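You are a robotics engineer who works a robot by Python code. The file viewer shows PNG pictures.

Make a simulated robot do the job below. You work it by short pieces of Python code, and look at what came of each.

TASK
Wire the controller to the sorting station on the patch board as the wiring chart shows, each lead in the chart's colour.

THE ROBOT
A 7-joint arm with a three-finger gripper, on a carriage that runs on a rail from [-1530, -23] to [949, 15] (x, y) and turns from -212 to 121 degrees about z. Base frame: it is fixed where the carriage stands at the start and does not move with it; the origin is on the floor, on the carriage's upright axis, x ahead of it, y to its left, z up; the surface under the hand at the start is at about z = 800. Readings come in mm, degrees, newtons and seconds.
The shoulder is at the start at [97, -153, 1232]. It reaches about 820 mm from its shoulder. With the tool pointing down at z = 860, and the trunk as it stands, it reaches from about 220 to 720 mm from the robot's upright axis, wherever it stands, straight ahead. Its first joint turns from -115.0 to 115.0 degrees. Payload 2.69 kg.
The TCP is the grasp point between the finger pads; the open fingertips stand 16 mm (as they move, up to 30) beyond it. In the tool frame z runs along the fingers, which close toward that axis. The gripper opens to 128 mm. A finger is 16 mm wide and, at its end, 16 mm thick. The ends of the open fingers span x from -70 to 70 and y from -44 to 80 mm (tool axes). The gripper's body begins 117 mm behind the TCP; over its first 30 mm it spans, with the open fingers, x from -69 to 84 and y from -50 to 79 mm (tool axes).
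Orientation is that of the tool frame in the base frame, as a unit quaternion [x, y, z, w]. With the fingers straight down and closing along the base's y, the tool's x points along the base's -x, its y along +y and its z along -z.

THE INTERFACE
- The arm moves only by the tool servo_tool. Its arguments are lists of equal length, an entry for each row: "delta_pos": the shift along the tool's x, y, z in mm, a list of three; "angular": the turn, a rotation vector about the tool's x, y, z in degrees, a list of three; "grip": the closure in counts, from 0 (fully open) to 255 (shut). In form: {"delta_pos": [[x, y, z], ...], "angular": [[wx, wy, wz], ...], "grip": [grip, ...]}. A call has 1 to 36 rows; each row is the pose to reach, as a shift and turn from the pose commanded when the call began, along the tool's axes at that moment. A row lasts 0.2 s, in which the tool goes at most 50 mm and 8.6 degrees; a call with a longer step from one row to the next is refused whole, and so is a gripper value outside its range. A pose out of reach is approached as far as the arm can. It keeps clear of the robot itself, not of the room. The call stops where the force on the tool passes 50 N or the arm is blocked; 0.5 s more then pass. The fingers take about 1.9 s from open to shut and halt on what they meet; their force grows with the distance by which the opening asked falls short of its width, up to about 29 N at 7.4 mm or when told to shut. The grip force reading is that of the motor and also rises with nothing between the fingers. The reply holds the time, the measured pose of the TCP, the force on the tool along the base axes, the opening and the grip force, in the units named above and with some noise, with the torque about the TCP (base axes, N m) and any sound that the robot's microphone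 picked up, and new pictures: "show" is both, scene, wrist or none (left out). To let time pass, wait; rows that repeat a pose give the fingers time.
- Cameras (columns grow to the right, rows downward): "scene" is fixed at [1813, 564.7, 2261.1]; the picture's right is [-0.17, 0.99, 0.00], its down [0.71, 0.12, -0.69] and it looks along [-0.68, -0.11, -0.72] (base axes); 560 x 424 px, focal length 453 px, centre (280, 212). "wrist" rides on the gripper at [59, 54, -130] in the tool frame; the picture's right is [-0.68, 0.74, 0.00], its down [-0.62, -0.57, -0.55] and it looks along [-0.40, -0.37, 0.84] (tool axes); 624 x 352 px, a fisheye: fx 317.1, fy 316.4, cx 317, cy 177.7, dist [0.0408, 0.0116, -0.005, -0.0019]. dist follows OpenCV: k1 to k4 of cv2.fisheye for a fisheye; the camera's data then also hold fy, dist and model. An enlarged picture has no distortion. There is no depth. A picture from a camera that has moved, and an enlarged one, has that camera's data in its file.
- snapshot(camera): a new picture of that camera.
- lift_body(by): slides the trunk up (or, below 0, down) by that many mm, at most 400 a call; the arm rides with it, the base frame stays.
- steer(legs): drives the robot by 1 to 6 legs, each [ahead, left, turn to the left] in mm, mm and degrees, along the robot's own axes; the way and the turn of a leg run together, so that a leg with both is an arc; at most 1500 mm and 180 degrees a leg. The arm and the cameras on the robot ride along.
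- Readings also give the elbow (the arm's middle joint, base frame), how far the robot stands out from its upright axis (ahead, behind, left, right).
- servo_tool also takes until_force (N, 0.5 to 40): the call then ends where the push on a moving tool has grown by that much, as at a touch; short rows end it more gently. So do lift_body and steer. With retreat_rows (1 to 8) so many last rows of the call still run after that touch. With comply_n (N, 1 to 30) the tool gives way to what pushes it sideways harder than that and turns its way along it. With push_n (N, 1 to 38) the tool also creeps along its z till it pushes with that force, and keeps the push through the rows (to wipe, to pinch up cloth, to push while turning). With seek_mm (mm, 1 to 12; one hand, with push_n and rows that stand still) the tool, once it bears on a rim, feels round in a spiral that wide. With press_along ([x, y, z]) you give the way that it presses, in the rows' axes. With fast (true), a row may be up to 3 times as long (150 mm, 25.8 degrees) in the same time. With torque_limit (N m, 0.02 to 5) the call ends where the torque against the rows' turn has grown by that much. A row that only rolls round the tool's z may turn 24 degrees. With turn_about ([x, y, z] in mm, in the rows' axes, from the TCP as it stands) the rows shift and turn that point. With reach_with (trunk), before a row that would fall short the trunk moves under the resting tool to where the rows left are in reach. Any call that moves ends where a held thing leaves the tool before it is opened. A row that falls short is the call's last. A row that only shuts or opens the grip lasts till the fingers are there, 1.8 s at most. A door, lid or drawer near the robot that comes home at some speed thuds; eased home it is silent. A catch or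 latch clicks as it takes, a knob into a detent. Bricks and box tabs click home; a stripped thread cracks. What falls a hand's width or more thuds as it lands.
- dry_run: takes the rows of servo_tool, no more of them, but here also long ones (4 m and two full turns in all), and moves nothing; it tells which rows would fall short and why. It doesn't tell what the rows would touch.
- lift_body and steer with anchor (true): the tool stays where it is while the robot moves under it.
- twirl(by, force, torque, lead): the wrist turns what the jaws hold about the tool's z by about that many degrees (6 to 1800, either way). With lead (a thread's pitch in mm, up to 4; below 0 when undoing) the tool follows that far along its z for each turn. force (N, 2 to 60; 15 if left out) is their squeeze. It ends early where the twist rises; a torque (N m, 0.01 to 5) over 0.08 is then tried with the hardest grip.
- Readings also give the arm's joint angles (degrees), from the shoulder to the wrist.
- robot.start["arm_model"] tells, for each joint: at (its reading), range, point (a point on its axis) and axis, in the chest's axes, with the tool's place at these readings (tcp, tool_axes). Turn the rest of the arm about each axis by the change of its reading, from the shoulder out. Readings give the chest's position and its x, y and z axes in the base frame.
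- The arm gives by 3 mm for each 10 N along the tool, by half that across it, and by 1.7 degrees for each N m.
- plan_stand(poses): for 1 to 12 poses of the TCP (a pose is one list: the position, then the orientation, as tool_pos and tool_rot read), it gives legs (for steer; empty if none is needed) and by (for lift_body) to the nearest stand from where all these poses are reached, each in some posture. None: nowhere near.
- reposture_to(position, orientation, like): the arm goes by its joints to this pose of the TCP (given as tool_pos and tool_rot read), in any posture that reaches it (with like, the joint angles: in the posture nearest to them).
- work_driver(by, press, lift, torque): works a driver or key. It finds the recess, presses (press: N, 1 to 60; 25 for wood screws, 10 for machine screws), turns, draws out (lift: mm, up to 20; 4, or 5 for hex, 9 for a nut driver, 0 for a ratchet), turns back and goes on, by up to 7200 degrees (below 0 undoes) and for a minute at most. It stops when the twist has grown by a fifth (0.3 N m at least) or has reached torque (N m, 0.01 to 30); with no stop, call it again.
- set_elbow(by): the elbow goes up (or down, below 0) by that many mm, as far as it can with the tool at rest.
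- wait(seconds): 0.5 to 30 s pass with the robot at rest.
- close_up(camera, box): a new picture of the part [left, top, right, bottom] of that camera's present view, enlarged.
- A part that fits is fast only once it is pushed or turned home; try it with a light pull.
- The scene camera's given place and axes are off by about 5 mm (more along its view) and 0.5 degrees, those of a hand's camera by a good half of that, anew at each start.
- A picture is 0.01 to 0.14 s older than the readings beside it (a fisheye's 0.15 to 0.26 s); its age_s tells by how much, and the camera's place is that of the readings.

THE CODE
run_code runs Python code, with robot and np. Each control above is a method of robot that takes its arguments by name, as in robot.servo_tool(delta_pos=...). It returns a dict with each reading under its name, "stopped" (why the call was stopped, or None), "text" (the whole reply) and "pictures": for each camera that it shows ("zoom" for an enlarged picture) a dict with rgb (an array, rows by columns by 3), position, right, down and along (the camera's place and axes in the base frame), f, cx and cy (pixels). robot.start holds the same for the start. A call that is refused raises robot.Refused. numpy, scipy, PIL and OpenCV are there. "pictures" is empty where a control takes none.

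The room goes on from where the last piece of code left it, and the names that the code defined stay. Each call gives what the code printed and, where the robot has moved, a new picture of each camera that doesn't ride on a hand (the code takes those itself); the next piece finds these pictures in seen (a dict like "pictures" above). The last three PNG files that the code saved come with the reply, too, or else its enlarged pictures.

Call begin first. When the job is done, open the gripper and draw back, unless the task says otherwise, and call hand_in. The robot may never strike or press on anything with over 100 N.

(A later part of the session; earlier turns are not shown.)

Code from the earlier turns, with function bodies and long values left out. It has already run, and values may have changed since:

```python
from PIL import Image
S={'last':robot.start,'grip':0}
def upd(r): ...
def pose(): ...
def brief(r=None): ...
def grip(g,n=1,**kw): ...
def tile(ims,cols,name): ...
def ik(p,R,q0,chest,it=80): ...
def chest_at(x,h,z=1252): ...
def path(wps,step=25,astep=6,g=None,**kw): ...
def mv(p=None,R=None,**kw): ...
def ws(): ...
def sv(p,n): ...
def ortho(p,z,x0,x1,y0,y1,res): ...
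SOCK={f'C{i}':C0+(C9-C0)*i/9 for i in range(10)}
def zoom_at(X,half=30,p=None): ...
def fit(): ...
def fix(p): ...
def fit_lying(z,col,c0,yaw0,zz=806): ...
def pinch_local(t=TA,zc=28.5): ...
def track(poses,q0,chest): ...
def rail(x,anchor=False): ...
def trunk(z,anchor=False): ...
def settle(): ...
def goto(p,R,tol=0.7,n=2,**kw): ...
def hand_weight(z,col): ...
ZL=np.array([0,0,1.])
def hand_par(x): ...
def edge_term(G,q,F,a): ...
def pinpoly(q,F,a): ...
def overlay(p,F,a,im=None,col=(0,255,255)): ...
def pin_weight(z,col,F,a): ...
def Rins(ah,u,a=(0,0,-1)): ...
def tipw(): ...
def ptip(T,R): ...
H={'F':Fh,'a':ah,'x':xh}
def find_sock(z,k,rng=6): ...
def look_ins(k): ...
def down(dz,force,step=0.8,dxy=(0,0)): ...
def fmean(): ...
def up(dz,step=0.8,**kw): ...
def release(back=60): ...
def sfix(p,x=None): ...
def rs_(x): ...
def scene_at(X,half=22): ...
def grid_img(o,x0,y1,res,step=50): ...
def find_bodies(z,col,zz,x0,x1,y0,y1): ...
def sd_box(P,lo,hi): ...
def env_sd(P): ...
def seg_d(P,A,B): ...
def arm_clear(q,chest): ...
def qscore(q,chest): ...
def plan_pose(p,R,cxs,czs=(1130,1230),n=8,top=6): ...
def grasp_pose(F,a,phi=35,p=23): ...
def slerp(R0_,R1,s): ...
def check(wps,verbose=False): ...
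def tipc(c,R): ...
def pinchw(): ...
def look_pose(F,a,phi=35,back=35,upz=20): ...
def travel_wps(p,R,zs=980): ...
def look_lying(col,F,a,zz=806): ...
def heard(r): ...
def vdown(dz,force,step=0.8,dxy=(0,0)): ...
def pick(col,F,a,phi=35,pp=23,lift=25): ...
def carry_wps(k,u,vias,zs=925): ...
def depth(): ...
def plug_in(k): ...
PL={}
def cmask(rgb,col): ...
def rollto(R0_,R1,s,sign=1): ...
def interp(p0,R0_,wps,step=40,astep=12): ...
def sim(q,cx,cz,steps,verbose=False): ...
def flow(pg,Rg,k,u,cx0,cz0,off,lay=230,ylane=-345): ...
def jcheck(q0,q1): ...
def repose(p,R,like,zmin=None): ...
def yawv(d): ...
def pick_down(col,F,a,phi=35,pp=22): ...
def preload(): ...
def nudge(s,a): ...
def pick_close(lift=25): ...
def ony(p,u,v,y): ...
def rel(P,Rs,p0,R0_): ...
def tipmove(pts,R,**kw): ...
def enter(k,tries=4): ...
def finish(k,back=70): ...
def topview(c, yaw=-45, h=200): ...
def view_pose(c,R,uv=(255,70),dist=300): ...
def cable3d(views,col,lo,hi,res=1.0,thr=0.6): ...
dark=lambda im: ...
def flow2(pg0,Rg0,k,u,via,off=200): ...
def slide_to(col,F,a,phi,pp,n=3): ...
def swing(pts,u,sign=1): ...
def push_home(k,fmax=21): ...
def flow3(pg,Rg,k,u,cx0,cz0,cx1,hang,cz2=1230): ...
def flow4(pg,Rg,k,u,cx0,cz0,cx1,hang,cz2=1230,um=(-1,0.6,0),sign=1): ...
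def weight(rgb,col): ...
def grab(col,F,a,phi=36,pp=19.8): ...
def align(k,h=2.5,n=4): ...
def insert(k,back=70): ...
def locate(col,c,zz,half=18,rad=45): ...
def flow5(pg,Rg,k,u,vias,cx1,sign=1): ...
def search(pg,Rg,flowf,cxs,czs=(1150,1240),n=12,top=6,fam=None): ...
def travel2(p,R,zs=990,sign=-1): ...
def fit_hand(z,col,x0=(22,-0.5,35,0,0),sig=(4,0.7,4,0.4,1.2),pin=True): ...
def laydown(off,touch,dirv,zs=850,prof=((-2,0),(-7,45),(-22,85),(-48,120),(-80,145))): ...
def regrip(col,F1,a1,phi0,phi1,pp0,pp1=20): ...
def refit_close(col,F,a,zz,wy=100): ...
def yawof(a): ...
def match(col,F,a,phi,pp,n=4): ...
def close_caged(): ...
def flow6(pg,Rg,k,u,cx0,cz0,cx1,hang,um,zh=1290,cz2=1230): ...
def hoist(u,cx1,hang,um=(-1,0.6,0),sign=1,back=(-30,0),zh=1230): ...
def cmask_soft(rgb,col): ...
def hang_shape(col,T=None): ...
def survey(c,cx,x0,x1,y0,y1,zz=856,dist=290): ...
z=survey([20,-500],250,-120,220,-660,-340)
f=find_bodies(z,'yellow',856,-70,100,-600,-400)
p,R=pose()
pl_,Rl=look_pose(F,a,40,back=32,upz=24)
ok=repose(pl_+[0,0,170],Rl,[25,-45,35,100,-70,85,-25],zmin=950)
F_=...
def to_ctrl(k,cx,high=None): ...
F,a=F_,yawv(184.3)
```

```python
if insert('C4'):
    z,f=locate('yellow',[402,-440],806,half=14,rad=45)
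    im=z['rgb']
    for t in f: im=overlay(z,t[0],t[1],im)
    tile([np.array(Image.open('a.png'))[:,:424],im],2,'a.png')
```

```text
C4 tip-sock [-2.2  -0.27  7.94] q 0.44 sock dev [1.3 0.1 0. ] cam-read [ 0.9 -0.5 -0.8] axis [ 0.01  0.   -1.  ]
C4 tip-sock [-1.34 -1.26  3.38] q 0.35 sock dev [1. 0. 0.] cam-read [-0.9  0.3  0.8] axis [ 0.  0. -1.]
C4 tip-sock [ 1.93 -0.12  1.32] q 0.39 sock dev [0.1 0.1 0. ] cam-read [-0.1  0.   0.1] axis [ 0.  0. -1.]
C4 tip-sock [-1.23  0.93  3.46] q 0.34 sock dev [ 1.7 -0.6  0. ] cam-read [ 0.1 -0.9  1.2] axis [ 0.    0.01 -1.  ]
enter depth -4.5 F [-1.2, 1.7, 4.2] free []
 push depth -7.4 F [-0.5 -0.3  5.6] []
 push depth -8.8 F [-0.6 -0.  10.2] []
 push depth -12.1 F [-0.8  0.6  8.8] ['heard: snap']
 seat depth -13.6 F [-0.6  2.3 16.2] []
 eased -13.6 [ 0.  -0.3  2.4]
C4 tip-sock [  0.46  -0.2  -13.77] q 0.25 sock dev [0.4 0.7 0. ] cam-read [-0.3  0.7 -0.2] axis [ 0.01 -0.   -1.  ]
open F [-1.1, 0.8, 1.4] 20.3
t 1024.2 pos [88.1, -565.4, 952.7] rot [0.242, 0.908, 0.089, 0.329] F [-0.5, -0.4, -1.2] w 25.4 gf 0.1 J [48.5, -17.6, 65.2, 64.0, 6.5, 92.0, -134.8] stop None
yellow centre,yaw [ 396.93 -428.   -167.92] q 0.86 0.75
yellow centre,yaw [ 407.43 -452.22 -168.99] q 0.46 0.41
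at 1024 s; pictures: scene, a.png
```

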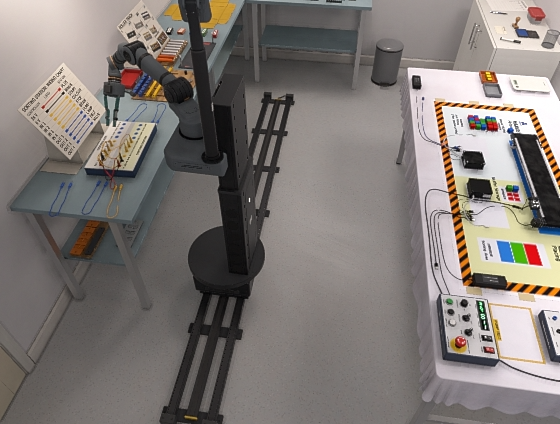

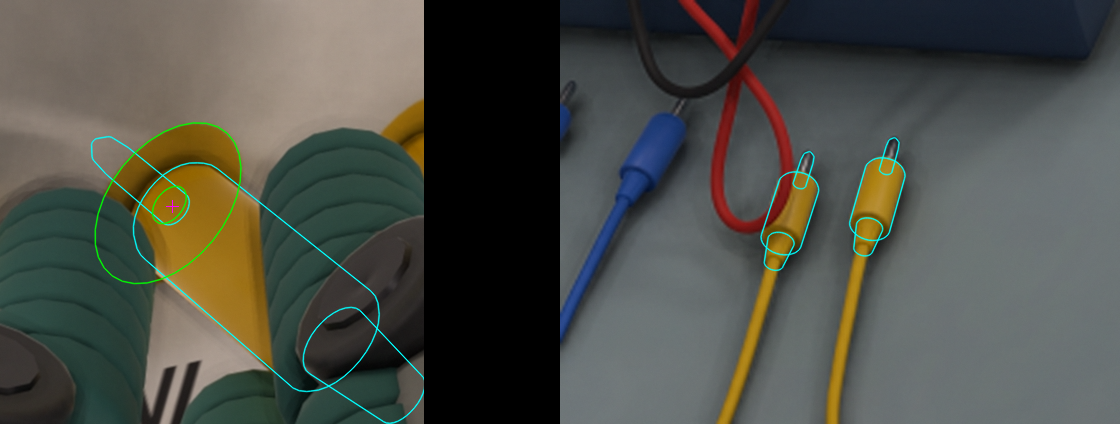

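```python
F,a=max(f,key=lambda t:t[0][1])[:2]; Fp,ap=min(f,key=lambda t:t[0][1])[:2]
pg,Rg=grasp_pose(F,a,35,19.5)
res=search(pg,Rg,lambda cx,cz:flow6(pg,Rg,'S2',[0,1,0],cx,cz,440,[0,-520],(-1,0.6,0)),[600,700,780],czs=(1160,),top=5,fam=1)
```

```text
3 700 1160 [ -88.  122.   74.   89. -138.   52.   -0.] [ -20.   97.   58.  126.   96.   47. -169.]
1 600 1160 [  64. -100.   70.  111.  -84.   64.   14.] [ 111.  -96.   58.  127.  153.   52. -165.]
1 600 1160 [ 55. -91.  70. 117. -87.  61.  21.] [ 111.  -96.   58.  127.  153.   52. -165.]
1 600 1160 [  79. -112.   72.  100.  -82.   69.    2.] [ 111.  -96.   58.  127.  153.   52. -165.]
1 700 1160 [  72.  -90.   70.  116. -105.   64.   21.] [ 111.  -96.   58.  127.  153.   52. -165.]
at 1024 s; pictures: none, as the robot has not moved
```

```python
def flow7(pg,Rg,k,cx0,cz0,cx1,cx2,um=(-1,0.6,0),hang=(-10,-520),yl=-480):
    st=flow6(pg,Rg,k,[0,1,0],cx0,cz0,cx1,list(hang),um)
    st[2]=('p',[(p+[0,(yl+428)*s,0],R) for (p,R),s in zip(st[2][1],(.25,.5,.75,1))])
    return st[:-1]+[('rail',cx2),st[-1]]
for cx0,q0 in ((650,[-55,80,70,105,-115,55,10]),(720,[-35,70,70,105,-120,55,10]),(780,[-20,60,70,100,-120,55,5])):
    ch=chest_at(cx0,-89,1160); q,e=ik(pg,Rg,q0,ch); print(cx0,q.round(0),round(e,1),round(qscore(q,ch)))
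    sim(q,cx0,1160,flow7(pg,Rg,'S2',cx0,1160,380,500),True)
```

```text
650 [ -68.   99.   70.  112. -151.   66.   14.] 0.0 13
   650 1160 [ -72.   94.   53.  124. -139.   63.   10.] 17 [131. 152.]
   650 1360 [  40.   15.   24.  103.   11.   90. -126.] 25 [425. 126.]
   650 1360 [ 34.  34.  15. 101.  27.  65. -78.] 33 [495. 159.]
   380 1360 [  25.   46.   43.  113.   68.   44. -123.] 36 [402. 187.]
   500 1230 [   2.   77.   58.  127.   95.   47. -169.] 3 [185. 132.]
720 [ -51.   93.   70.  113. -163.   68.   14.] 0.2 1
   720 1160 [ -56.   90.   53.  126. -153.   64.   12.] 4 [131. 153.]
   720 1360 [  53.    3.   33.   86.    6.   98. -126.] 20 [425. 138.]
   720 1360 [ 41.  24.  14. 103.  29.  62. -75.] 32 [495. 194.]
   380 1360 [  33.   35.   41.  117.   74.   42. -126.] 34 [402. 181.]
   500 1230 [   4.   75.   58.  128.   96.   48. -171.] 1 [185. 115.]
780 [ -51.  100.   72.  102. -163.   57.   10.] 0.2 1
   780 1160 [ -57.  100.   55.  115. -154.   55.    8.] 3 [131. 175.]
   780 1360 [  59.   -1.   45.   64.   -1.  111. -128.] 14 [425. 156.]
   780 1360 [ 41.  23.  14. 103.  29.  62. -75.] 25 [495. 201.]
   380 1360 [  34.   34.   41.  118.   75.   42. -126.] 34 [402. 181.]
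   500 1230 [   4.   75.   58.  128.   96.   48. -171.] 1 [185. 114.]
at 1024 s; pictures: none, as the robot has not moved
```

```python
for cx0,q0 in ((490,[18,-73,68,124,-62,54,26]),(560,[-75,100,68,115,-130,55,10]),(600,[-68,97,68,115,-135,55,10])):
    ch=chest_at(cx0,-89,1160); q,e=ik(pg,Rg,q0,ch); print(cx0,q.round(0),round(e,1),round(qscore(q,ch)))
    sim(q,cx0,1160,flow7(pg,Rg,'S2',cx0,1160,380,570),True)
```

```text
490 [ 22. -71.  70. 120. -74.  57.  26.] 0.0 58
   490 1160 [ 13. -66.  53. 126. -65.  65.  12.] 35 [131.  50.]
   490 1360 [ 70. -52.  11. 122.  39.  58. -99.] 22 [425.  51.]
   490 1360 [ 75. -26.  14. 103.  30.  50. -58.] 27 [488. 144.]
   380 1360 [  90.  -47.   43.  113.   97.   31. -119.] 22 [402. 186.]
   570 1230 [ 105.  -67.   59.  116.  128.   42. -156.] 7 [185. 176.]
560 [ -83.   97.   70.  110. -133.   65.   13.] 0.0 29
   560 1160 [ -85.   90.   54.  120. -120.   63.    6.] 27 [131. 151.]
   560 1360 [  13.   44.   17.  114.   12.   86. -129.] 24 [425. 115.]
   560 1360 [ 19.  53.  20.  93.  24.  71. -81.] 35 [491. 125.]
   380 1360 [  10.   65.   47.  103.   56.   48. -114.] 41 [402. 200.]
   570 1230 [  -1.   82.   61.  106.   72.   46. -142.] 30 [185. 190.]
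600 [ -76.   98.   70.  112. -142.   66.   14.] 0.0 22
   600 1160 [ -79.   92.   54.  122. -129.   63.    9.] 26 [131. 151.]
   600 1360 [  27.   29.   19.  111.   12.   87. -128.] 24 [425. 116.]
   600 1360 [ 27.  43.  17.  97.  26.  68. -80.] 35 [493. 136.]
   380 1360 [  18.   56.   45.  108.   62.   46. -119.] 38 [402. 193.]
   570 1230 [   7.   74.   60.  112.   78.   45. -149.] 23 [185. 181.]
at 1024 s; pictures: none, as the robot has not moved
```

```python
p,R=pose(); mv(p+[90,40,140],R); rail(570); trunk(1170); brief()
pl_,Rl=look_pose(F,a,35,back=42)
ok=repose(pl_+[50,0,185],Rl,[-75,80,40,120,-105,65,-10],zmin=930)
if ok and check([(pl_+[20,0,40],Rl),(pl_,Rl)]):
    r=path([(pl_+[20,0,40],Rl),(pl_,Rl)],g=210,step=15); brief()
    F_,a_,q,im=look_lying('yellow',F,a); tile([im,ws()['rgb']],2,'a.png')
```

```text
t 1029.5 pos [481.2, -520.2, 1061.9] rot [0.24, 0.909, 0.09, 0.328] F [-0.3, -0.1, -0.7] w 25.4 gf 0.1 J [49.4, -27.3, 34.5, 91.6, 10.8, 90.1, -126.4] stop None
repose [ -82.   80.   30.  129. -102.   63.  -13.] 0.2 clear(env,zmin,arm,self) [143. 943. 254. 139.]
t 1033.8 pos [516.4, -412.3, 1033.7] rot [0.137, 0.877, -0.168, -0.43] F [0.1, 0.2, 0.2] w 25.4 gf 0.0 J [-82.3, 79.8, 31.0, 129.1, -103.0, 63.1, -11.4] stop None
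dry: every row is in reach | own: err 0.0 clear [129. 142.] min|j6| 62.0 end [ -84.   91.   69.  116. -131.   66.   17.]
t 1036.9 pos [466.4, -410.7, 850.2] rot [0.139, 0.875, -0.165, -0.433] F [-1.2, -0.2, -0.4] w 21.9 gf 0.2 J [-82.7, 89.8, 68.7, 116.4, -131.1, 67.0, 17.3] stop None
lying [ 396.04 -427.32 -167.02] q 0.86 moved [-0.8  0.5  0. ]
at 1037 s; pictures: scene, a.png
```

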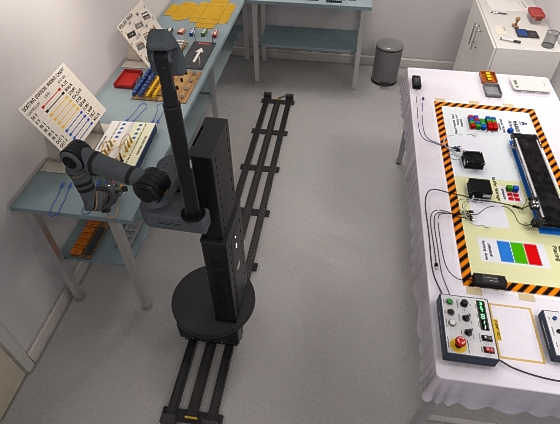

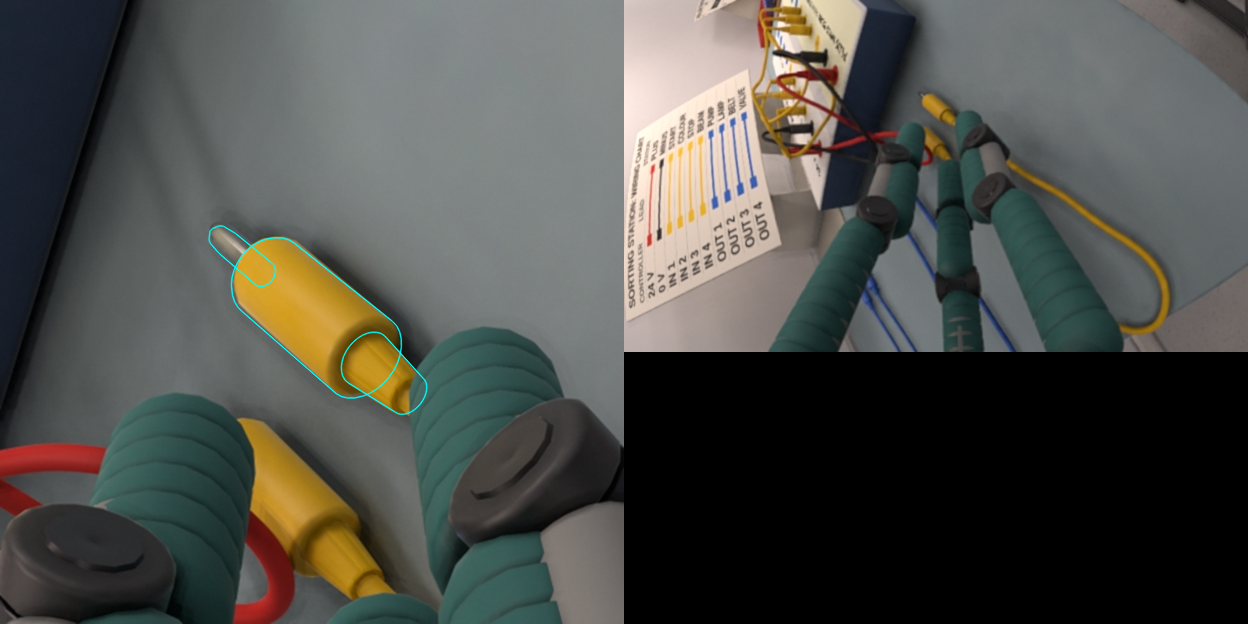

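```python
def pick_down(col,F,a,phi=35,pp=22,lat=0):
    zz=F[2]; Lv=np.cross(ZL,a)*lat; pg,Rg=grasp_pose(F,a,phi,pp); pg=pg+Lv
    r=path([(pg+[0,0,20],Rg)],step=10,g=210)
    r=mv(pg+[0,0,7 if lat==0 else 13],Rg,step=4,until_force=5)
    if r['stopped']: return None
    for i in range(3):
        F2,a2,q,z,im0=refit_close(col,F,a,zz)
        pg2,_=grasp_pose(F2,a,phi,pp); d=pg2+Lv-z['tcp']; print('close refit q',round(q,2),'d',d.round(1))
        if q<0.6 or np.linalg.norm(d[:2])>6: Image.fromarray(im0).save('a.png'); print('bad refit'); return None
        if np.linalg.norm(d[:2])<1.5: break
        p,R=pose(); mv(p+[d[0],d[1],max(d[2]+5,-3) if lat==0 else 0],Rg,step=3)
    r=vdown(-d[2]+5,4,0.8,dxy=d[:2]*0.6); print('touch1',round(pose()[0][2]-pg[2],1),bool(r['stopped']))
    r=grip(219,1)
    r=vdown(3,4,0.5); print('touch2',round(pose()[0][2]-pg[2],1),bool(r['stopped']),'w',r['grip_width'])
    preload()
    F2,a2,q,z,im0=refit_close(col,F,a,zz)
    pg2,_=grasp_pose(F2,a,phi,pp); d=pg2-z['tcp']
    print('preload',S['last']['wrist_force'],'z',round(pose()[0][2]-pg[2],1),'q',round(q,2),'along',round(d@a,1),'lat',round(d@np.cross(ZL,a),1),'dz',round(d[2],1))
    H.update(col=col,pp=pp,phi=phi,im0=im0)
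    if d[2]<-2.5: print('too high'); Image.fromarray(im0).save('a.png'); return None
    return d@a
def grab(col,F,a,phi=36,pp=19.8,lat=0):
    al=pick_down(col,F,a,phi,pp,lat)
    if al is None: return False
    if abs(al)>1.6:
        nudge(al,a); F2,a2,q,z,H['im0']=refit_close(col,F,a,F[2]); d=grasp_pose(F2,a,phi,pp)[0]-z['tcp']; print('after nudge',round(d@a,1),round(d[2],1))
    H['pp']=pp+1
    return pick_close()
print((Fp-F_)@np.cross(ZL,a_))
F,a=F_,yawv(192.5)
grab('yellow',F,a,35,19.8,lat=-3.0)
```

```text
26.37374298622248
close refit q 0.98 d [  0.6   1.3 -12.3]
touch1 1.8 True
touch2 -0.6 False w 18.2
preload [1.0, -0.4, 5.2] z -0.6 q 0.93 along -0.7 lat 0.9 dz -0.6
closed w 15.8 25.3 [0.0, -0.5, 1.8]
lifted w 15.8
hand [19.62 -0.66 37.45 -0.08 -1.08] 0.92
at 1051 s; pictures: scene, a.png
```

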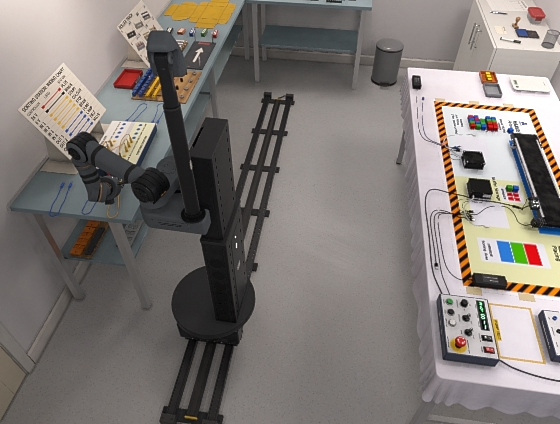

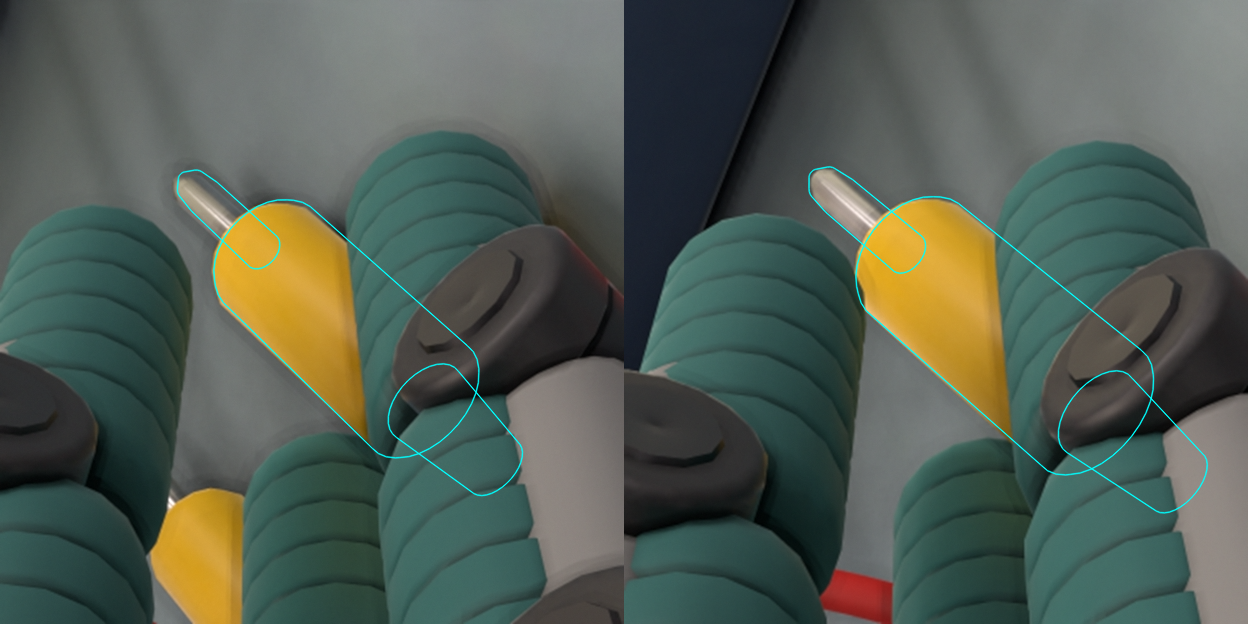

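```python
def hoist(u,cx1,hang,um=(-1,0.6,0),sign=1,back=(-30,0),zh=1230,y2=None):
    p,R=pose();T0=tipw();Ri=Rins(H['a'],u);Rm=Rins(H['a'],um);H['R']=Ri
    r=mv(*ptip([T0[0]+back[0],T0[1]+back[1],900],R),step=12)
    trunk(1360);T1=tipw();T2=np.r_[T0[0]+back[0]*1.6,T0[1]+back[1]*1.6 if y2 is None else y2,zh]
    cx0=S['last']['chest position'][0];T3=np.r_[np.array(hang[:2],float)-[cx1-cx0,0.0153*(cx1-cx0)],zh]
    w=[ptip(T1+(T2-T1)*s,rollto(R,Rm,s,sign)) for s in(.25,.5,.75,1)]+[ptip(T3,Ri)]
    if not check(w): return False
    r=path(w,step=15,astep=5)
    if r['stopped']: return False
    rail(cx1); tipmove([hang],Ri,step=10); upd(robot.wait(seconds=6)); brief(); print(tipw()); return True
if hoist([0,1,0],390,[-10,-520,1215],back=(50,10),zh=1295,y2=-470):
    P,zs,zw=hang_shape('yellow'); tile([zs['rgb'],ws()['rgb']],2,'a.png')
```

```text
dry: every row is in reach | own: err 0.1 clear [428. 112.] min|j6| 28.0 end [ 17.  54.  24.  85.  18.  78. -79.]
dry: every row is in reach | own: err 0.0 clear [515. 212.] min|j6| 64.0 end [ 13.  59.  30.  93.  28.  64. -87.]
t 1075.8 pos [-10.1, -494.7, 1266.0] rot [0.819, 0.477, -0.15, 0.282] F [0.3, 0.0, -0.1] w 15.8 gf 25.1 J [12.8, 58.9, 29.6, 94.2, 28.4, 63.9, -86.9] stop None
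[  -9.51 -518.92 1214.29]
50 [82. 18.] [31. 15.] 56 | 20 [0. 2.] [7. 5.] 171 | -10 [ 10. -28.] [2. 2.] 31 | -40 [-32. -54.] [23. 13.] 162 | -70 [ 26. -24.] [2. 2.] 32 | -100 [ 26. -24.] [1. 2.] 27 | -130 [ 14. -24.] [1. 2.] 27 | -160 [  6. -25.] [1. 2.] 18 | -190 [  0. -24.] [1. 2.] 21 | -220 [ -2. -22.] [2. 2.] 22 | -250 [ -4. -23.] [1. 1.] 10 | -280 [-32. -34.] [4. 4.] 137 | -310 [-42. -40.] [4. 4.] 156 |
at 1078 s; pictures: scene, a.png
```

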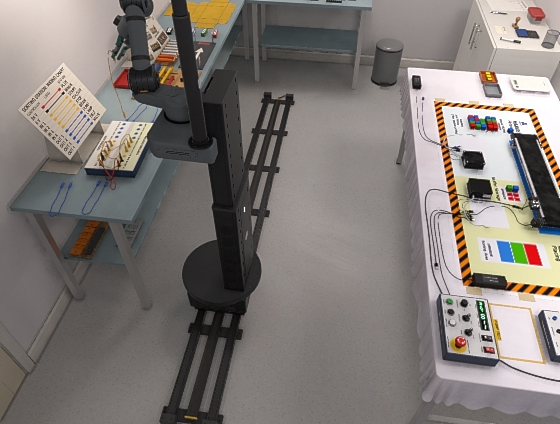

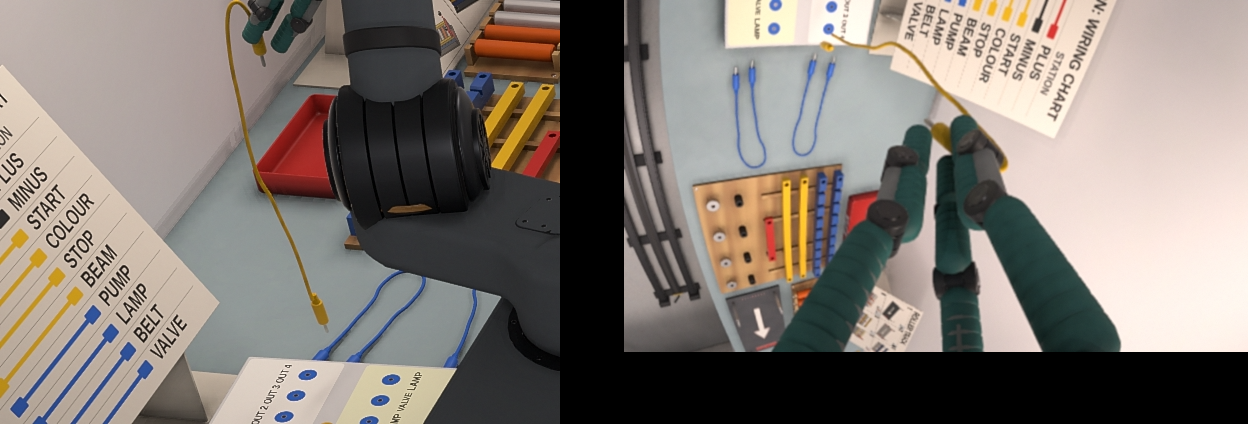

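```python
upd(robot.wait(seconds=5))
off=np.array([2,-27,-320.])
laydown(off,[-38,-545],yawv(0),prof=((-2,0),(-10,35),(-30,65),(-60,85),(-110,100),(-150,112))); print(tipw())
v0=ws(); K=SOCK['S2']; R=H['R']
tipmove([[70,-480,1010]],R,step=8); trunk(1310); 
r=upd(robot.steer(legs=[[0,150,0]],until_force=4)); print(r['stopped'],tipw()); trunk(1250,anchor=True)
tipmove([K+[0,35,85],K+[0,28,25],K+[0,10,12],K+[0,0,9]],R,step=7); brief()
tile([v0['rgb'],ws()['rgb']],2,'a.png')
```

```text
dry: every row is in reach | own: err 0.0 clear [511. 216.] min|j6| 64.0 end [ 16.  56.  36.  89.  29.  64. -88.]
dry: every row is in reach | own: err 0.0 clear [345. 195.] min|j6| 43.0 end [ -10.   81.   54.  106.   67.   43. -125.]
[  71.05 -518.58 1022.77]
dry: every row is in reach | own: err 0.0 clear [341. 195.] min|j6| 44.0 end [ -10.   88.   55.  107.   65.   44. -130.]
None [ 221.72 -475.37  961.87]
dry: every row is in reach | own: err 0.0 clear [195. 176.] min|j6| 43.0 end [ -12.   90.   63.  104.   70.   43. -137.]
t 1110.0 pos [226.8, -448.1, 910.9] rot [0.819, 0.475, -0.151, 0.282] F [0.0, 0.2, 0.2] w 15.8 gf 25.9 J [-13.2, 90.9, 62.8, 103.1, 69.8, 43.2, -136.1] stop None
at 1110 s; pictures: scene, a.png
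```

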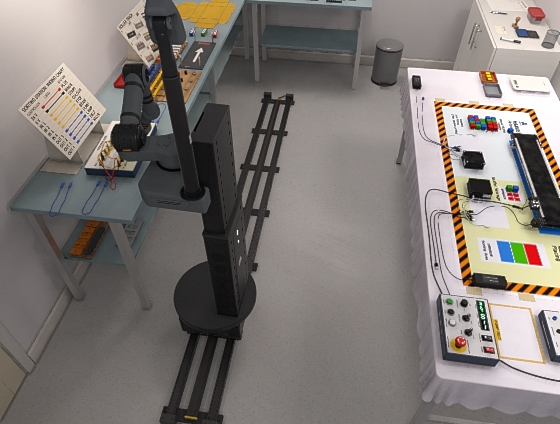

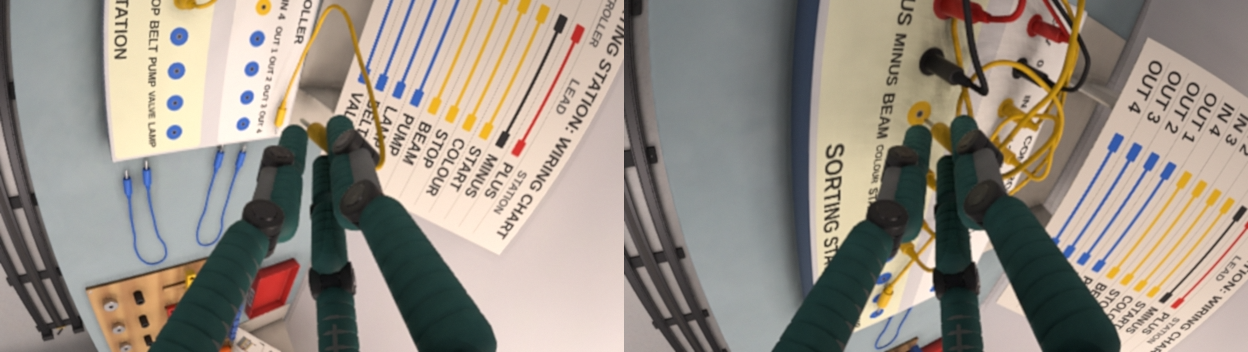

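```python
if insert('S2'):
    imh=np.array(Image.open('a.png'))[:,:424]
    z=survey([50,-500],300,-100,200,-640,-360)
    f=find_bodies(z,'yellow',856,-70,100,-640,-400)
    Image.fromarray(imh).save('b.png')
```

```text
S2 tip-sock [0.23 0.07 8.83] q 0.36 sock dev [ 0.3 -1.9  0. ] cam-read [-0.8 -0.6 -1. ] axis [-0.  0. -1.]
S2 tip-sock [0.19 0.54 2.06] q 0.33 sock dev [ 0.4 -1.9  0. ] cam-read [-0.4 -0.6  0.1] axis [-0.  0. -1.]
enter depth -5.7 F [1.4, 1.8, 3.3] free []
 push depth -6.9 F [1.9 1.3 6.6] []
 push depth -9.6 F [ 1.5  0.3 10.3] []
 push depth -12.3 F [1.8 2.  9. ] ['heard: snap']
 seat depth -12.3 F [ 2.1  1.8 15.5] []
 eased -12.4 [ 1.2 -0.1  6.3]
S2 tip-sock [  0.04   0.12 -11.94] q 0.24 sock dev [ 0.  -2.9  0. ] cam-read [ 0.9 -2.4  0.5] axis [-0.   -0.01 -1.  ]
open F [-0.3, -0.4, 1.3] 20.3
t 1129.0 pos [222.8, -402.8, 953.7] rot [0.819, 0.474, -0.152, 0.287] F [-0.3, 0.6, -0.6] w 25.2 gf 0.0 J [-10.5, 95.7, 54.1, 109.8, 60.0, 46.6, -134.7] stop None
dry: every row is in reach | own: err 0.0 clear [285. 173.] min|j6| 44.0 end [ -21.   94.   43.  117.   67.   44. -127.]
yellow centre,yaw [  10.73 -489.01  172.08] q 0.89 0.7
at 1134 s; pictures: scene, a.png, b.png
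```

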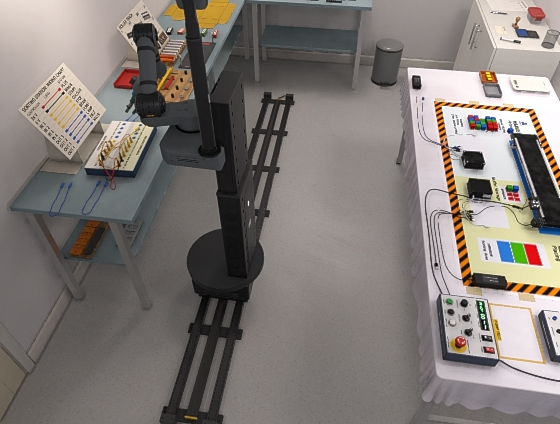

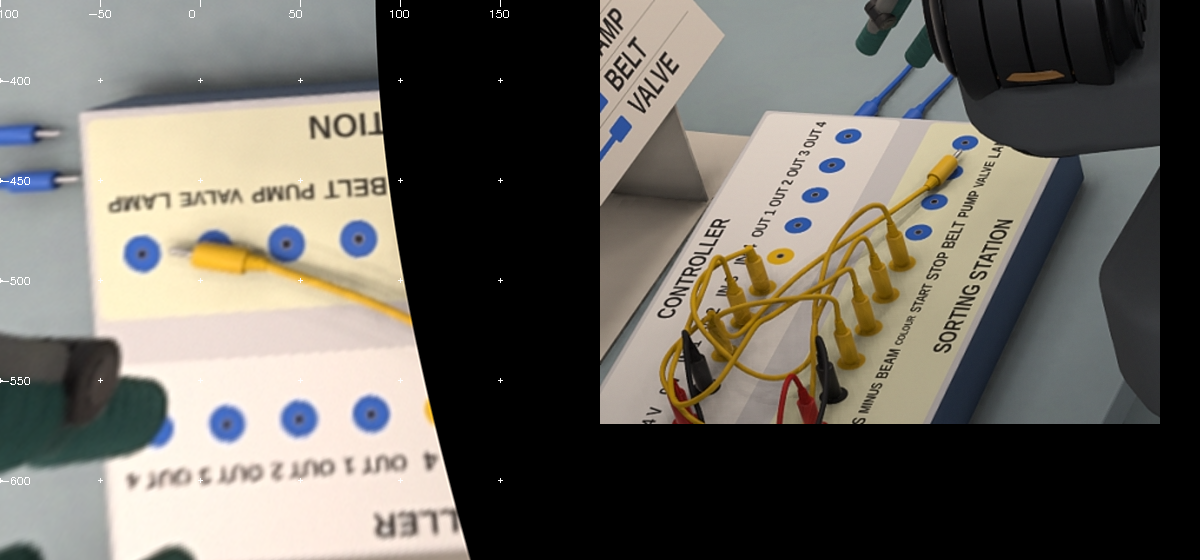

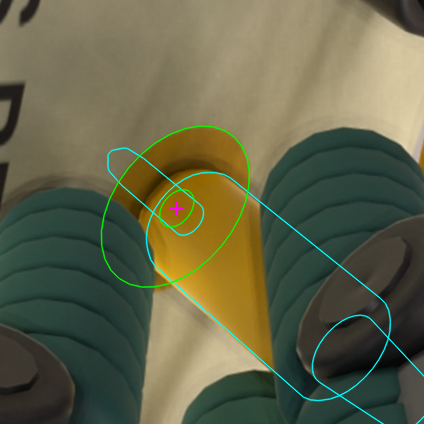

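```python
F,a=f[0][:2]
p,R=pose(); mv(p+[0,0,100],R); trunk(1200); rail(190); brief()
pl_,Rl=look_pose(F,a,40,back=28,upz=24)
ok=repose(pl_+[0,0,185],Rl,[25,-45,35,100,-70,85,-25],zmin=950)
if ok and check([(pl_,Rl)]):
    mv(pl_+[0,0,40],Rl,g=210); r=mv(pl_,Rl,step=8,until_force=4); brief()
    F_,a_,q,im=look_lying('yellow',F,a,856)
    if not r['stopped'] and np.linalg.norm(F_-F)<4:
        if grab('yellow',F_,a,39,20.3):
            imh=np.array(Image.open('a.png'))[60:484,724:1148]
            T=tipw(); K=SOCK['C5']
            w=swing([[T[0],T[1],915],[50,-540,940],[90,-565,930]],[-1,0,0])
            if check(w):
                path(w,step=12,astep=4); tipmove([K+[-15,0,35],K+[0,0,9]],H['R'],step=8); brief()
                tile([imh,scene_at([170,-520,920],34)['rgb']],2,'a.png')
```

```text
t 1138.0 pos [-70.9, -471.2, 1054.7] rot [0.817, 0.477, -0.151, 0.287] F [0.0, 0.2, -0.3] w 25.2 gf 0.0 J [-11.7, 84.5, 24.0, 120.9, 47.8, 50.0, -106.3] stop None
repose [ 23. -48.  32. 108. -69.  92. -31.] 0.0 clear(env,zmin,arm,self) [119. 969. 263. 102.]
t 1142.3 pos [64.5, -497.2, 1089.6] rot [0.293, 0.858, -0.081, -0.414] F [0.2, 0.0, -0.1] w 25.2 gf 0.0 J [21.7, -46.5, 31.1, 109.0, -68.9, 91.3, -31.1] stop None
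dry: every row is in reach | own: err 0.0 clear [143. 128.] min|j6| 69.0 end [ 25. -51.  62. 104. -68.  69.  -3.]
t 1146.3 pos [64.9, -496.0, 903.5] rot [0.298, 0.856, -0.081, -0.413] F [0.0, 0.2, 0.3] w 22.5 gf 0.1 J [26.7, -53.0, 62.1, 102.8, -66.9, 69.5, -3.4] stop None
lying [  10.27 -488.27  173.88] q 0.63 moved [-0.5  0.3  0. ]
close refit q 0.95 d [ 1.2 -0.8 -7. ]
touch1 1.9 True
touch2 0.2 False w 17.6
preload [0.0, 0.4, 6.4] z 0.1 q 0.93 along -0.5 lat -0.2 dz -0.2
closed w 15.8 24.9 [0.8, -0.1, 5.4]
lifted w 15.8
(body-only fit)
hand [20.86 -0.81 39.91 -0.11  0.67] 0.94
dry: every row is in reach | own: err 0.2 clear [173. 132.] min|j6| 49.0 end [  51.  -27.   55.   80.   16.   81. -130.]
dry: every row is in reach | own: err 0.0 clear [157. 223.] min|j6| 70.0 end [  49.  -29.   63.   82.   25.   70. -132.]
t 1167.5 pos [97.9, -568.5, 912.3] rot [0.245, 0.908, 0.079, 0.331] F [-0.5, 0.2, 0.1] w 15.8 gf 25.0 J [49.2, -29.2, 62.6, 82.6, 25.7, 69.5, -131.6] stop None
at 1167 s; pictures: scene, a.png
```

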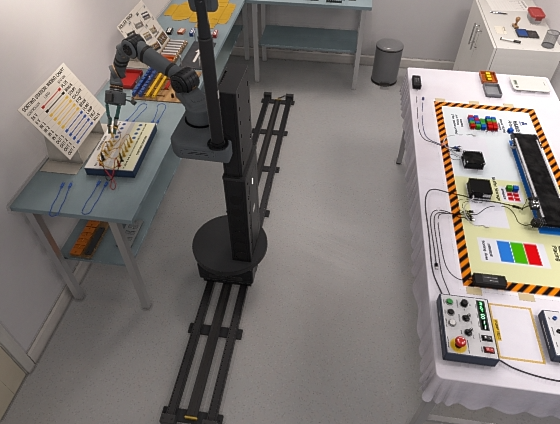

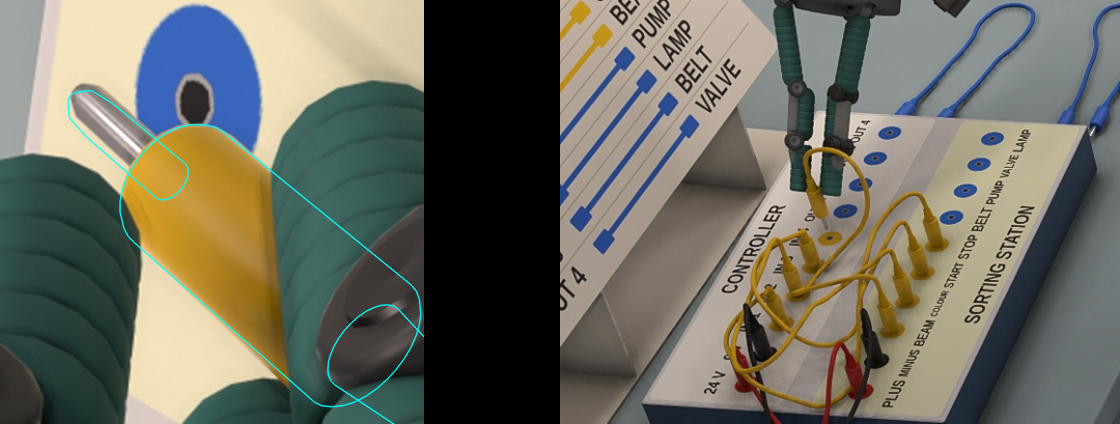

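```python
if insert('C5'):
    z,f=locate('blue',[395,-525],806,half=14,rad=50); PL['+blue1']=f
    z2,f2=locate('blue',[425,-688],806,half=14,rad=50); PL['+blue2']=f2
    tile([np.array(Image.open('a.png'))[:,:424],scene_at([400,-560,850],30)['rgb']],2,'a.png')
```

```text
C5 tip-sock [-0.43  0.04 10.6 ] q 0.44 sock dev [ 2.8 -0.1  0. ] cam-read [ 0.6  0.  -0.4] axis [-0. -0. -1.]
C5 tip-sock [0.19 0.43 3.37] q 0.35 sock dev [2.1 0.1 0. ] cam-read [-0.1  0.8  1.2] axis [-0. -0. -1.]
enter depth -3.7 F [-0.5, -1.1, 4.1] free []
C5 tip-sock [-0.29  0.17 -4.06] q 0.29 sock dev [3.  0.6 0. ] cam-read [-0.3  1.9  0.8] axis [ 0. -0. -1.]
enter depth -6.0 F [0.5, -0.5, 5.4] free []
 push depth -8.7 F [-0.6 -0.2 11.2] []
 push depth -13.2 F [-0.6 -0.7  9. ] ['heard: snap']
 seat depth -12.5 F [-2.   0.1 16. ] []
 eased -12.5 [-1.8 -0.7  4.8]
C5 tip-sock [ -0.19   0.26 -13.2 ] q 0.25 sock dev [ 2.  -0.1  0. ] cam-read [-0.1  0.1 -0.8] axis [ 0.   -0.01 -1.  ]
open F [-0.7, 1.5, 1.1] 20.3
t 1186.6 pos [52.2, -566.9, 952.4] rot [0.245, 0.907, 0.079, 0.334] F [0.0, 0.1, -0.4] w 25.4 gf 0.1 J [50.4, -25.2, 59.6, 77.6, 16.9, 79.7, -131.9] stop None
blue centre,yaw [ 388.41 -505.83 -178.65] q 0.86 0.73
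blue centre,yaw [ 388.89 -544.09 -178.59] q 0.87 0.74
blue centre,yaw [ 423.09 -669.48 -170.36] q 0.82 0.71
blue centre,yaw [ 428.96 -707.12 -170.02] q 0.82 0.7
at 1187 s; pictures: scene, a.png
```

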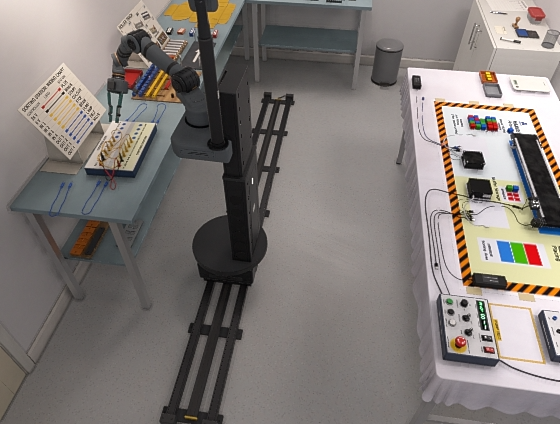

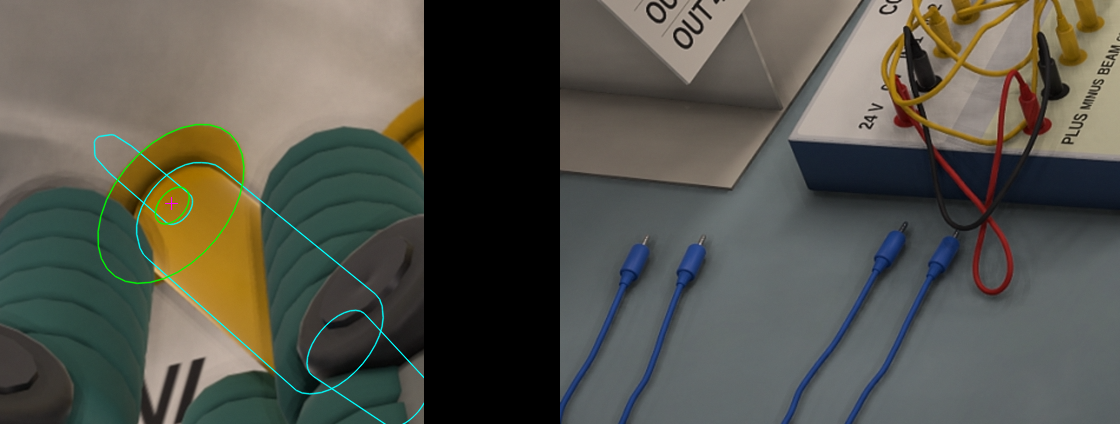

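```python
F=np.array([-122.,-436,806]);a=yawv(1)
pg,Rg=grasp_pose(F,a,35,19.8)
res=search(pg,Rg,lambda cx,cz:flow5(pg,Rg,'S7',[-1,0,0],[-20,-450,930],200),[-60,20],czs=(1150,1230),top=5,fam=-1)
p,R=pose(); mv(p+[0,50,110],R); rail(0); brief(); print(S['last']['chest position'])
pl_,Rl=look_pose(F,a,35,back=40)
ok=repose(pl_+[0,0,175],Rl,[50,-5,45,95,-122,-105,-95],zmin=930)
if ok and check([(pl_,Rl)]):
    r=mv(pl_,Rl,g=210,step=15); brief()
    F_,a_,q,im=look_lying('blue',F,a); tile([im,ws()['rgb']],2,'a.png')
```

```text
23 20 1150 [  79.  -41.   78.   73. -111.  -90. -100.] [  57.  -21.   54.   93. -122.  -75.   80.]
23 -60 1230 [  68.  -36.   87.   82. -107.  -72. -119.] [  49.  -10.   66.   90. -124.  -67.   70.]
23 -60 1150 [  76.  -47.   72.   91. -106.  -75. -113.] [  53.  -16.   53.   94. -123.  -75.   79.]
23 -60 1150 [  83.  -56.   74.   86. -105.  -78. -108.] [  57.  -21.   54.   93. -122.  -75.   81.]
23 -60 1150 [  74.  -44.   72.   93. -106.  -75. -114.] [  53.  -15.   53.   95. -123.  -75.   79.]
t 1190.2 pos [-131.6, -517.8, 1059.6] rot [0.243, 0.907, 0.08, 0.335] F [0.4, 0.0, 0.7] w 25.4 gf 0.1 J [55.1, -28.5, 39.4, 91.0, 11.9, 87.5, -131.6] stop None
[4.2, 0.9, 1197.5]
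repose [  50.   -3.   53.   88. -114. -105.  -92.] 0.0 clear(env,zmin,arm,self) [ 62. 927. 233. 194.]
not done
at 1190 s; pictures: scene
```

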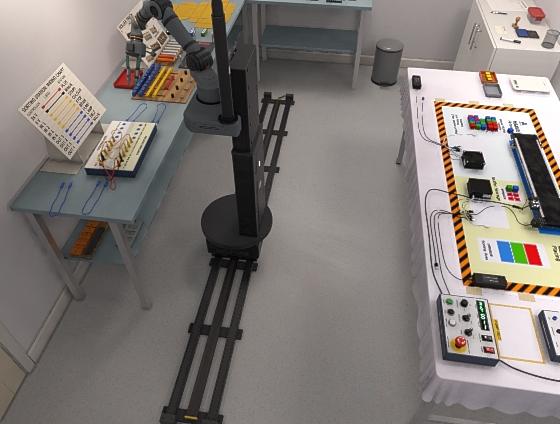

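```python
trunk(1250); rail(-50)
ok=repose(pl_+[0,0,225],Rl,[50,-10,45,95,-118,-100,-95],zmin=930)
if ok:
    trunk(1200)
    if check([(pl_,Rl)]):
        r=mv(pl_,Rl,g=210,step=15); brief()
        F_,a_,q,im=look_lying('blue',F,a); tile([im,ws()['rgb']],2,'a.png')
```

```text
repose [  51.  -10.   48.  102. -115.  -93. -100.] 0.0 clear(env,zmin,arm,self) [110. 975. 283. 176.]
t 1197.8 pos [-205.2, -437.4, 1074.0] rot [0.859, -0.221, 0.444, -0.124] F [0.4, 0.0, -0.8] w 25.4 gf 0.0 J [51.3, -9.1, 47.7, 101.4, -114.9, -93.6, -99.7] stop None
dry: every row is in reach | own: err 0.0 clear [ 58. 184.] min|j6| 79.0 end [  51.   -9.   79.   85. -118.  -79. -115.]
t 1201.8 pos [-203.0, -436.8, 849.4] rot [0.859, -0.222, 0.445, -0.124] F [0.1, 0.5, -0.5] w 21.7 gf 0.1 J [51.3, -9.0, 78.6, 85.6, -117.6, -78.7, -115.3] stop None
lying [-135.39 -439.59    3.11] q 0.83 moved [-0.4 -2.9  0. ]
at 1202 s; pictures: scene, a.png
```

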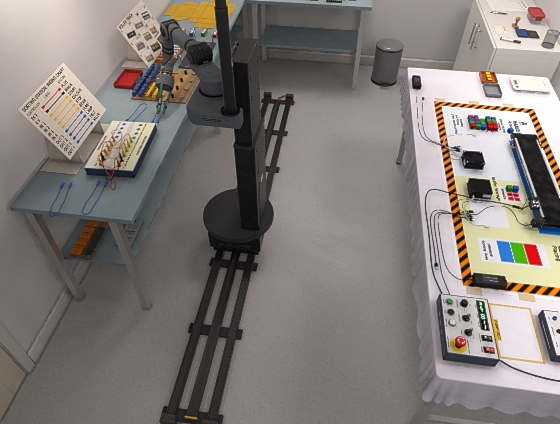

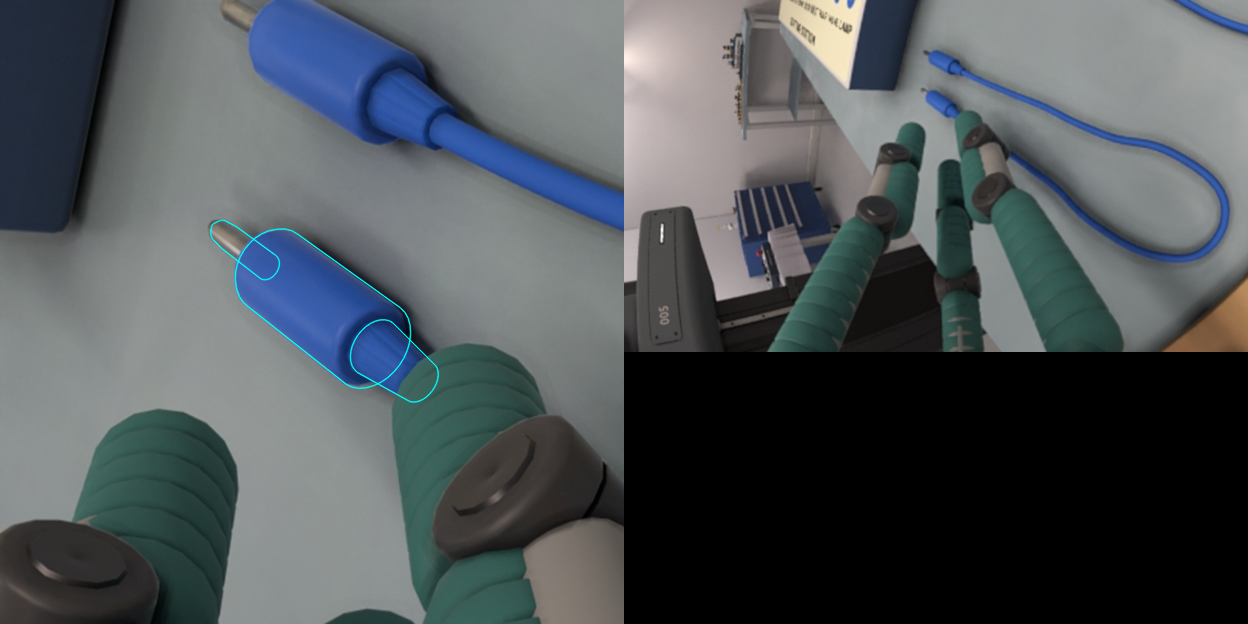

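```python
F,a=F_,yawv(2.5)
if grab('blue',F,a,35,19.8,lat=1.2):
    imh=np.array(Image.open('a.png'))[60:484,724:1148]
    T=tipw(); K=SOCK['S7']
    w=swing([[T[0]-10,T[1]+5,900],[-115,-425,930],[-110,-430,925]],[-1,0,0])
    if check(w):
        path(w,step=12,astep=5); rail(70); print(tipw())
        tipmove([K+[-12,8,40],K+[0,0,9]],H['R'],step=8); settle(); brief()
        tile([imh,scene_at([-70,-470,840],36)['rgb'],ws()['rgb']],2,'a.png')
```

```text
close refit q 0.97 d [ -1.2  -1.6 -13.4]
close refit q 0.98 d [ -0.3  -0.5 -13.5]
touch1 2.0 True
touch2 0.4 True w 17.9
preload [-0.1, 0.3, 6.2] z 0.2 q 0.93 along -0.5 lat -1.7 dz 0.5
closed w 15.9 25.7 [-0.4, 1.4, 4.9]
lifted w 15.9
hand [21.49 -0.91 35.62 -0.03  1.79] 0.93
dry: every row is in reach | own: err 0.0 clear [94. 80.] min|j6| 50.0 end [  39.   -8.   33.  132. -119.  -51.   59.]
[   4.64 -426.31  923.74]
dry: every row is in reach | own: err 0.0 clear [192.  99.] min|j6| 46.0 end [  33.   -9.   49.  122. -109.  -46.   52.]
t 1234.4 pos [15.1, -482.0, 914.0] rot [0.251, 0.919, 0.059, 0.298] F [0.9, 0.0, -0.2] w 15.9 gf 26.2 J [33.0, -9.1, 48.9, 122.2, -109.0, -45.8, 51.6] stop None
at 1234 s; pictures: scene, a.png
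```

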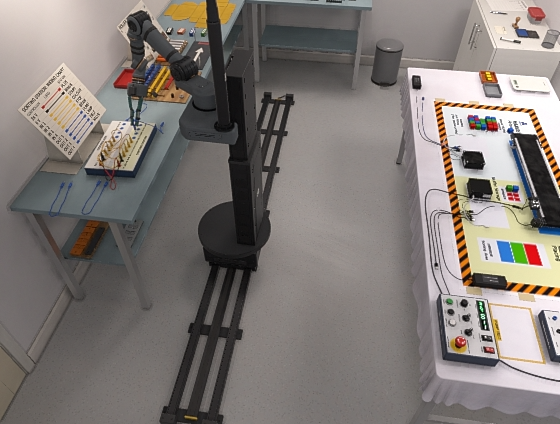

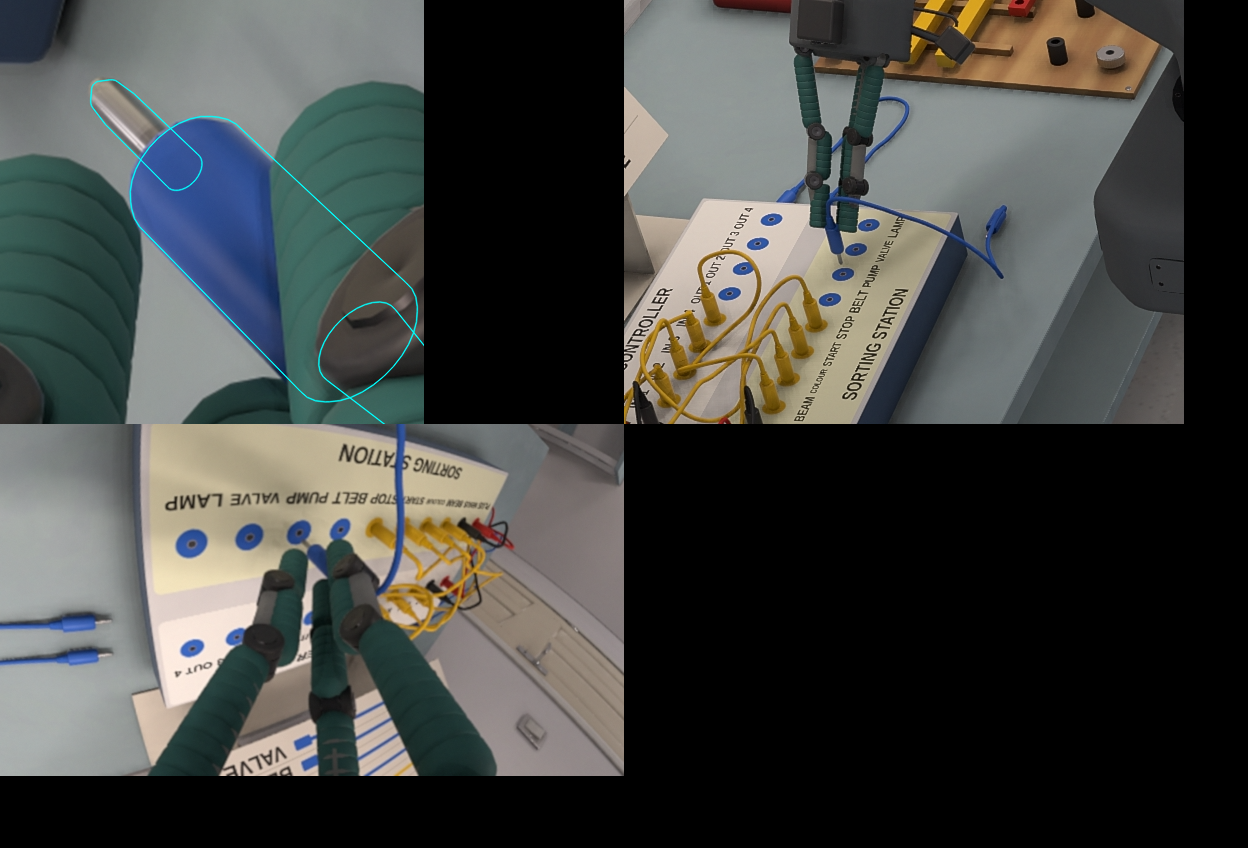

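```python
if insert('S7'):
    imh=np.array(Image.open('a.png'))[:,:424]
    z=survey([-100,-390],60,-220,80,-520,-280,zz=806,dist=280)
    f=find_bodies(z,'blue',806,-170,-64,-450,-320)
    sv(z,'b.png')
```

```text
S7 tip-sock [-3.12  0.06  9.41] q 0.6 sock dev [1.9 0.5 0. ] cam-read [ 0.4 -0.1 -0.7] axis [-0.   -0.01 -1.  ]
S7 tip-sock [-0.7   0.05  2.62] q 0.52 sock dev [ 1.8 -0.8  0. ] cam-read [-0.1  0.7 -0. ] axis [-0. -0. -1.]
enter depth -6.6 F [-2.2, -0.6, 3.3] free []
 push depth -9.0 F [-0.4  1.   9.7] []
 push depth -11.5 F [-0.4  1.1  8.6] []
 push depth -13.6 F [-1.6  0.9 12.2] ['heard: snap']
 seat depth -13.7 F [-2.   0.1 14.5] []
 eased -13.8 [-1.7  1.   6.5]
S7 tip-sock [  0.65   0.43 -13.62] q 0.29 sock dev [ 1.4 -0.8  0. ] cam-read [-0.1  0.3  0.1] axis [ 0. -0. -1.]
open F [-0.5, 1.0, -0.3] 20.2
t 1252.8 pos [-19.8, -482.5, 959.2] rot [0.252, 0.918, 0.061, 0.3] F [0.4, 0.0, -0.2] w 25.4 gf 0.1 J [35.8, -7.6, 41.9, 118.8, -119.1, -54.6, 65.6] stop None
dry: every row is in reach | own: err 0.0 clear [222. 114.] min|j6| 55.0 end [  48.   -3.   42.  122. -129.  -55.   57.]
blue centre,yaw [-100.14 -398.16  335.33] q 0.91 0.76
at 1257 s; pictures: scene, a.png, b.png
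```

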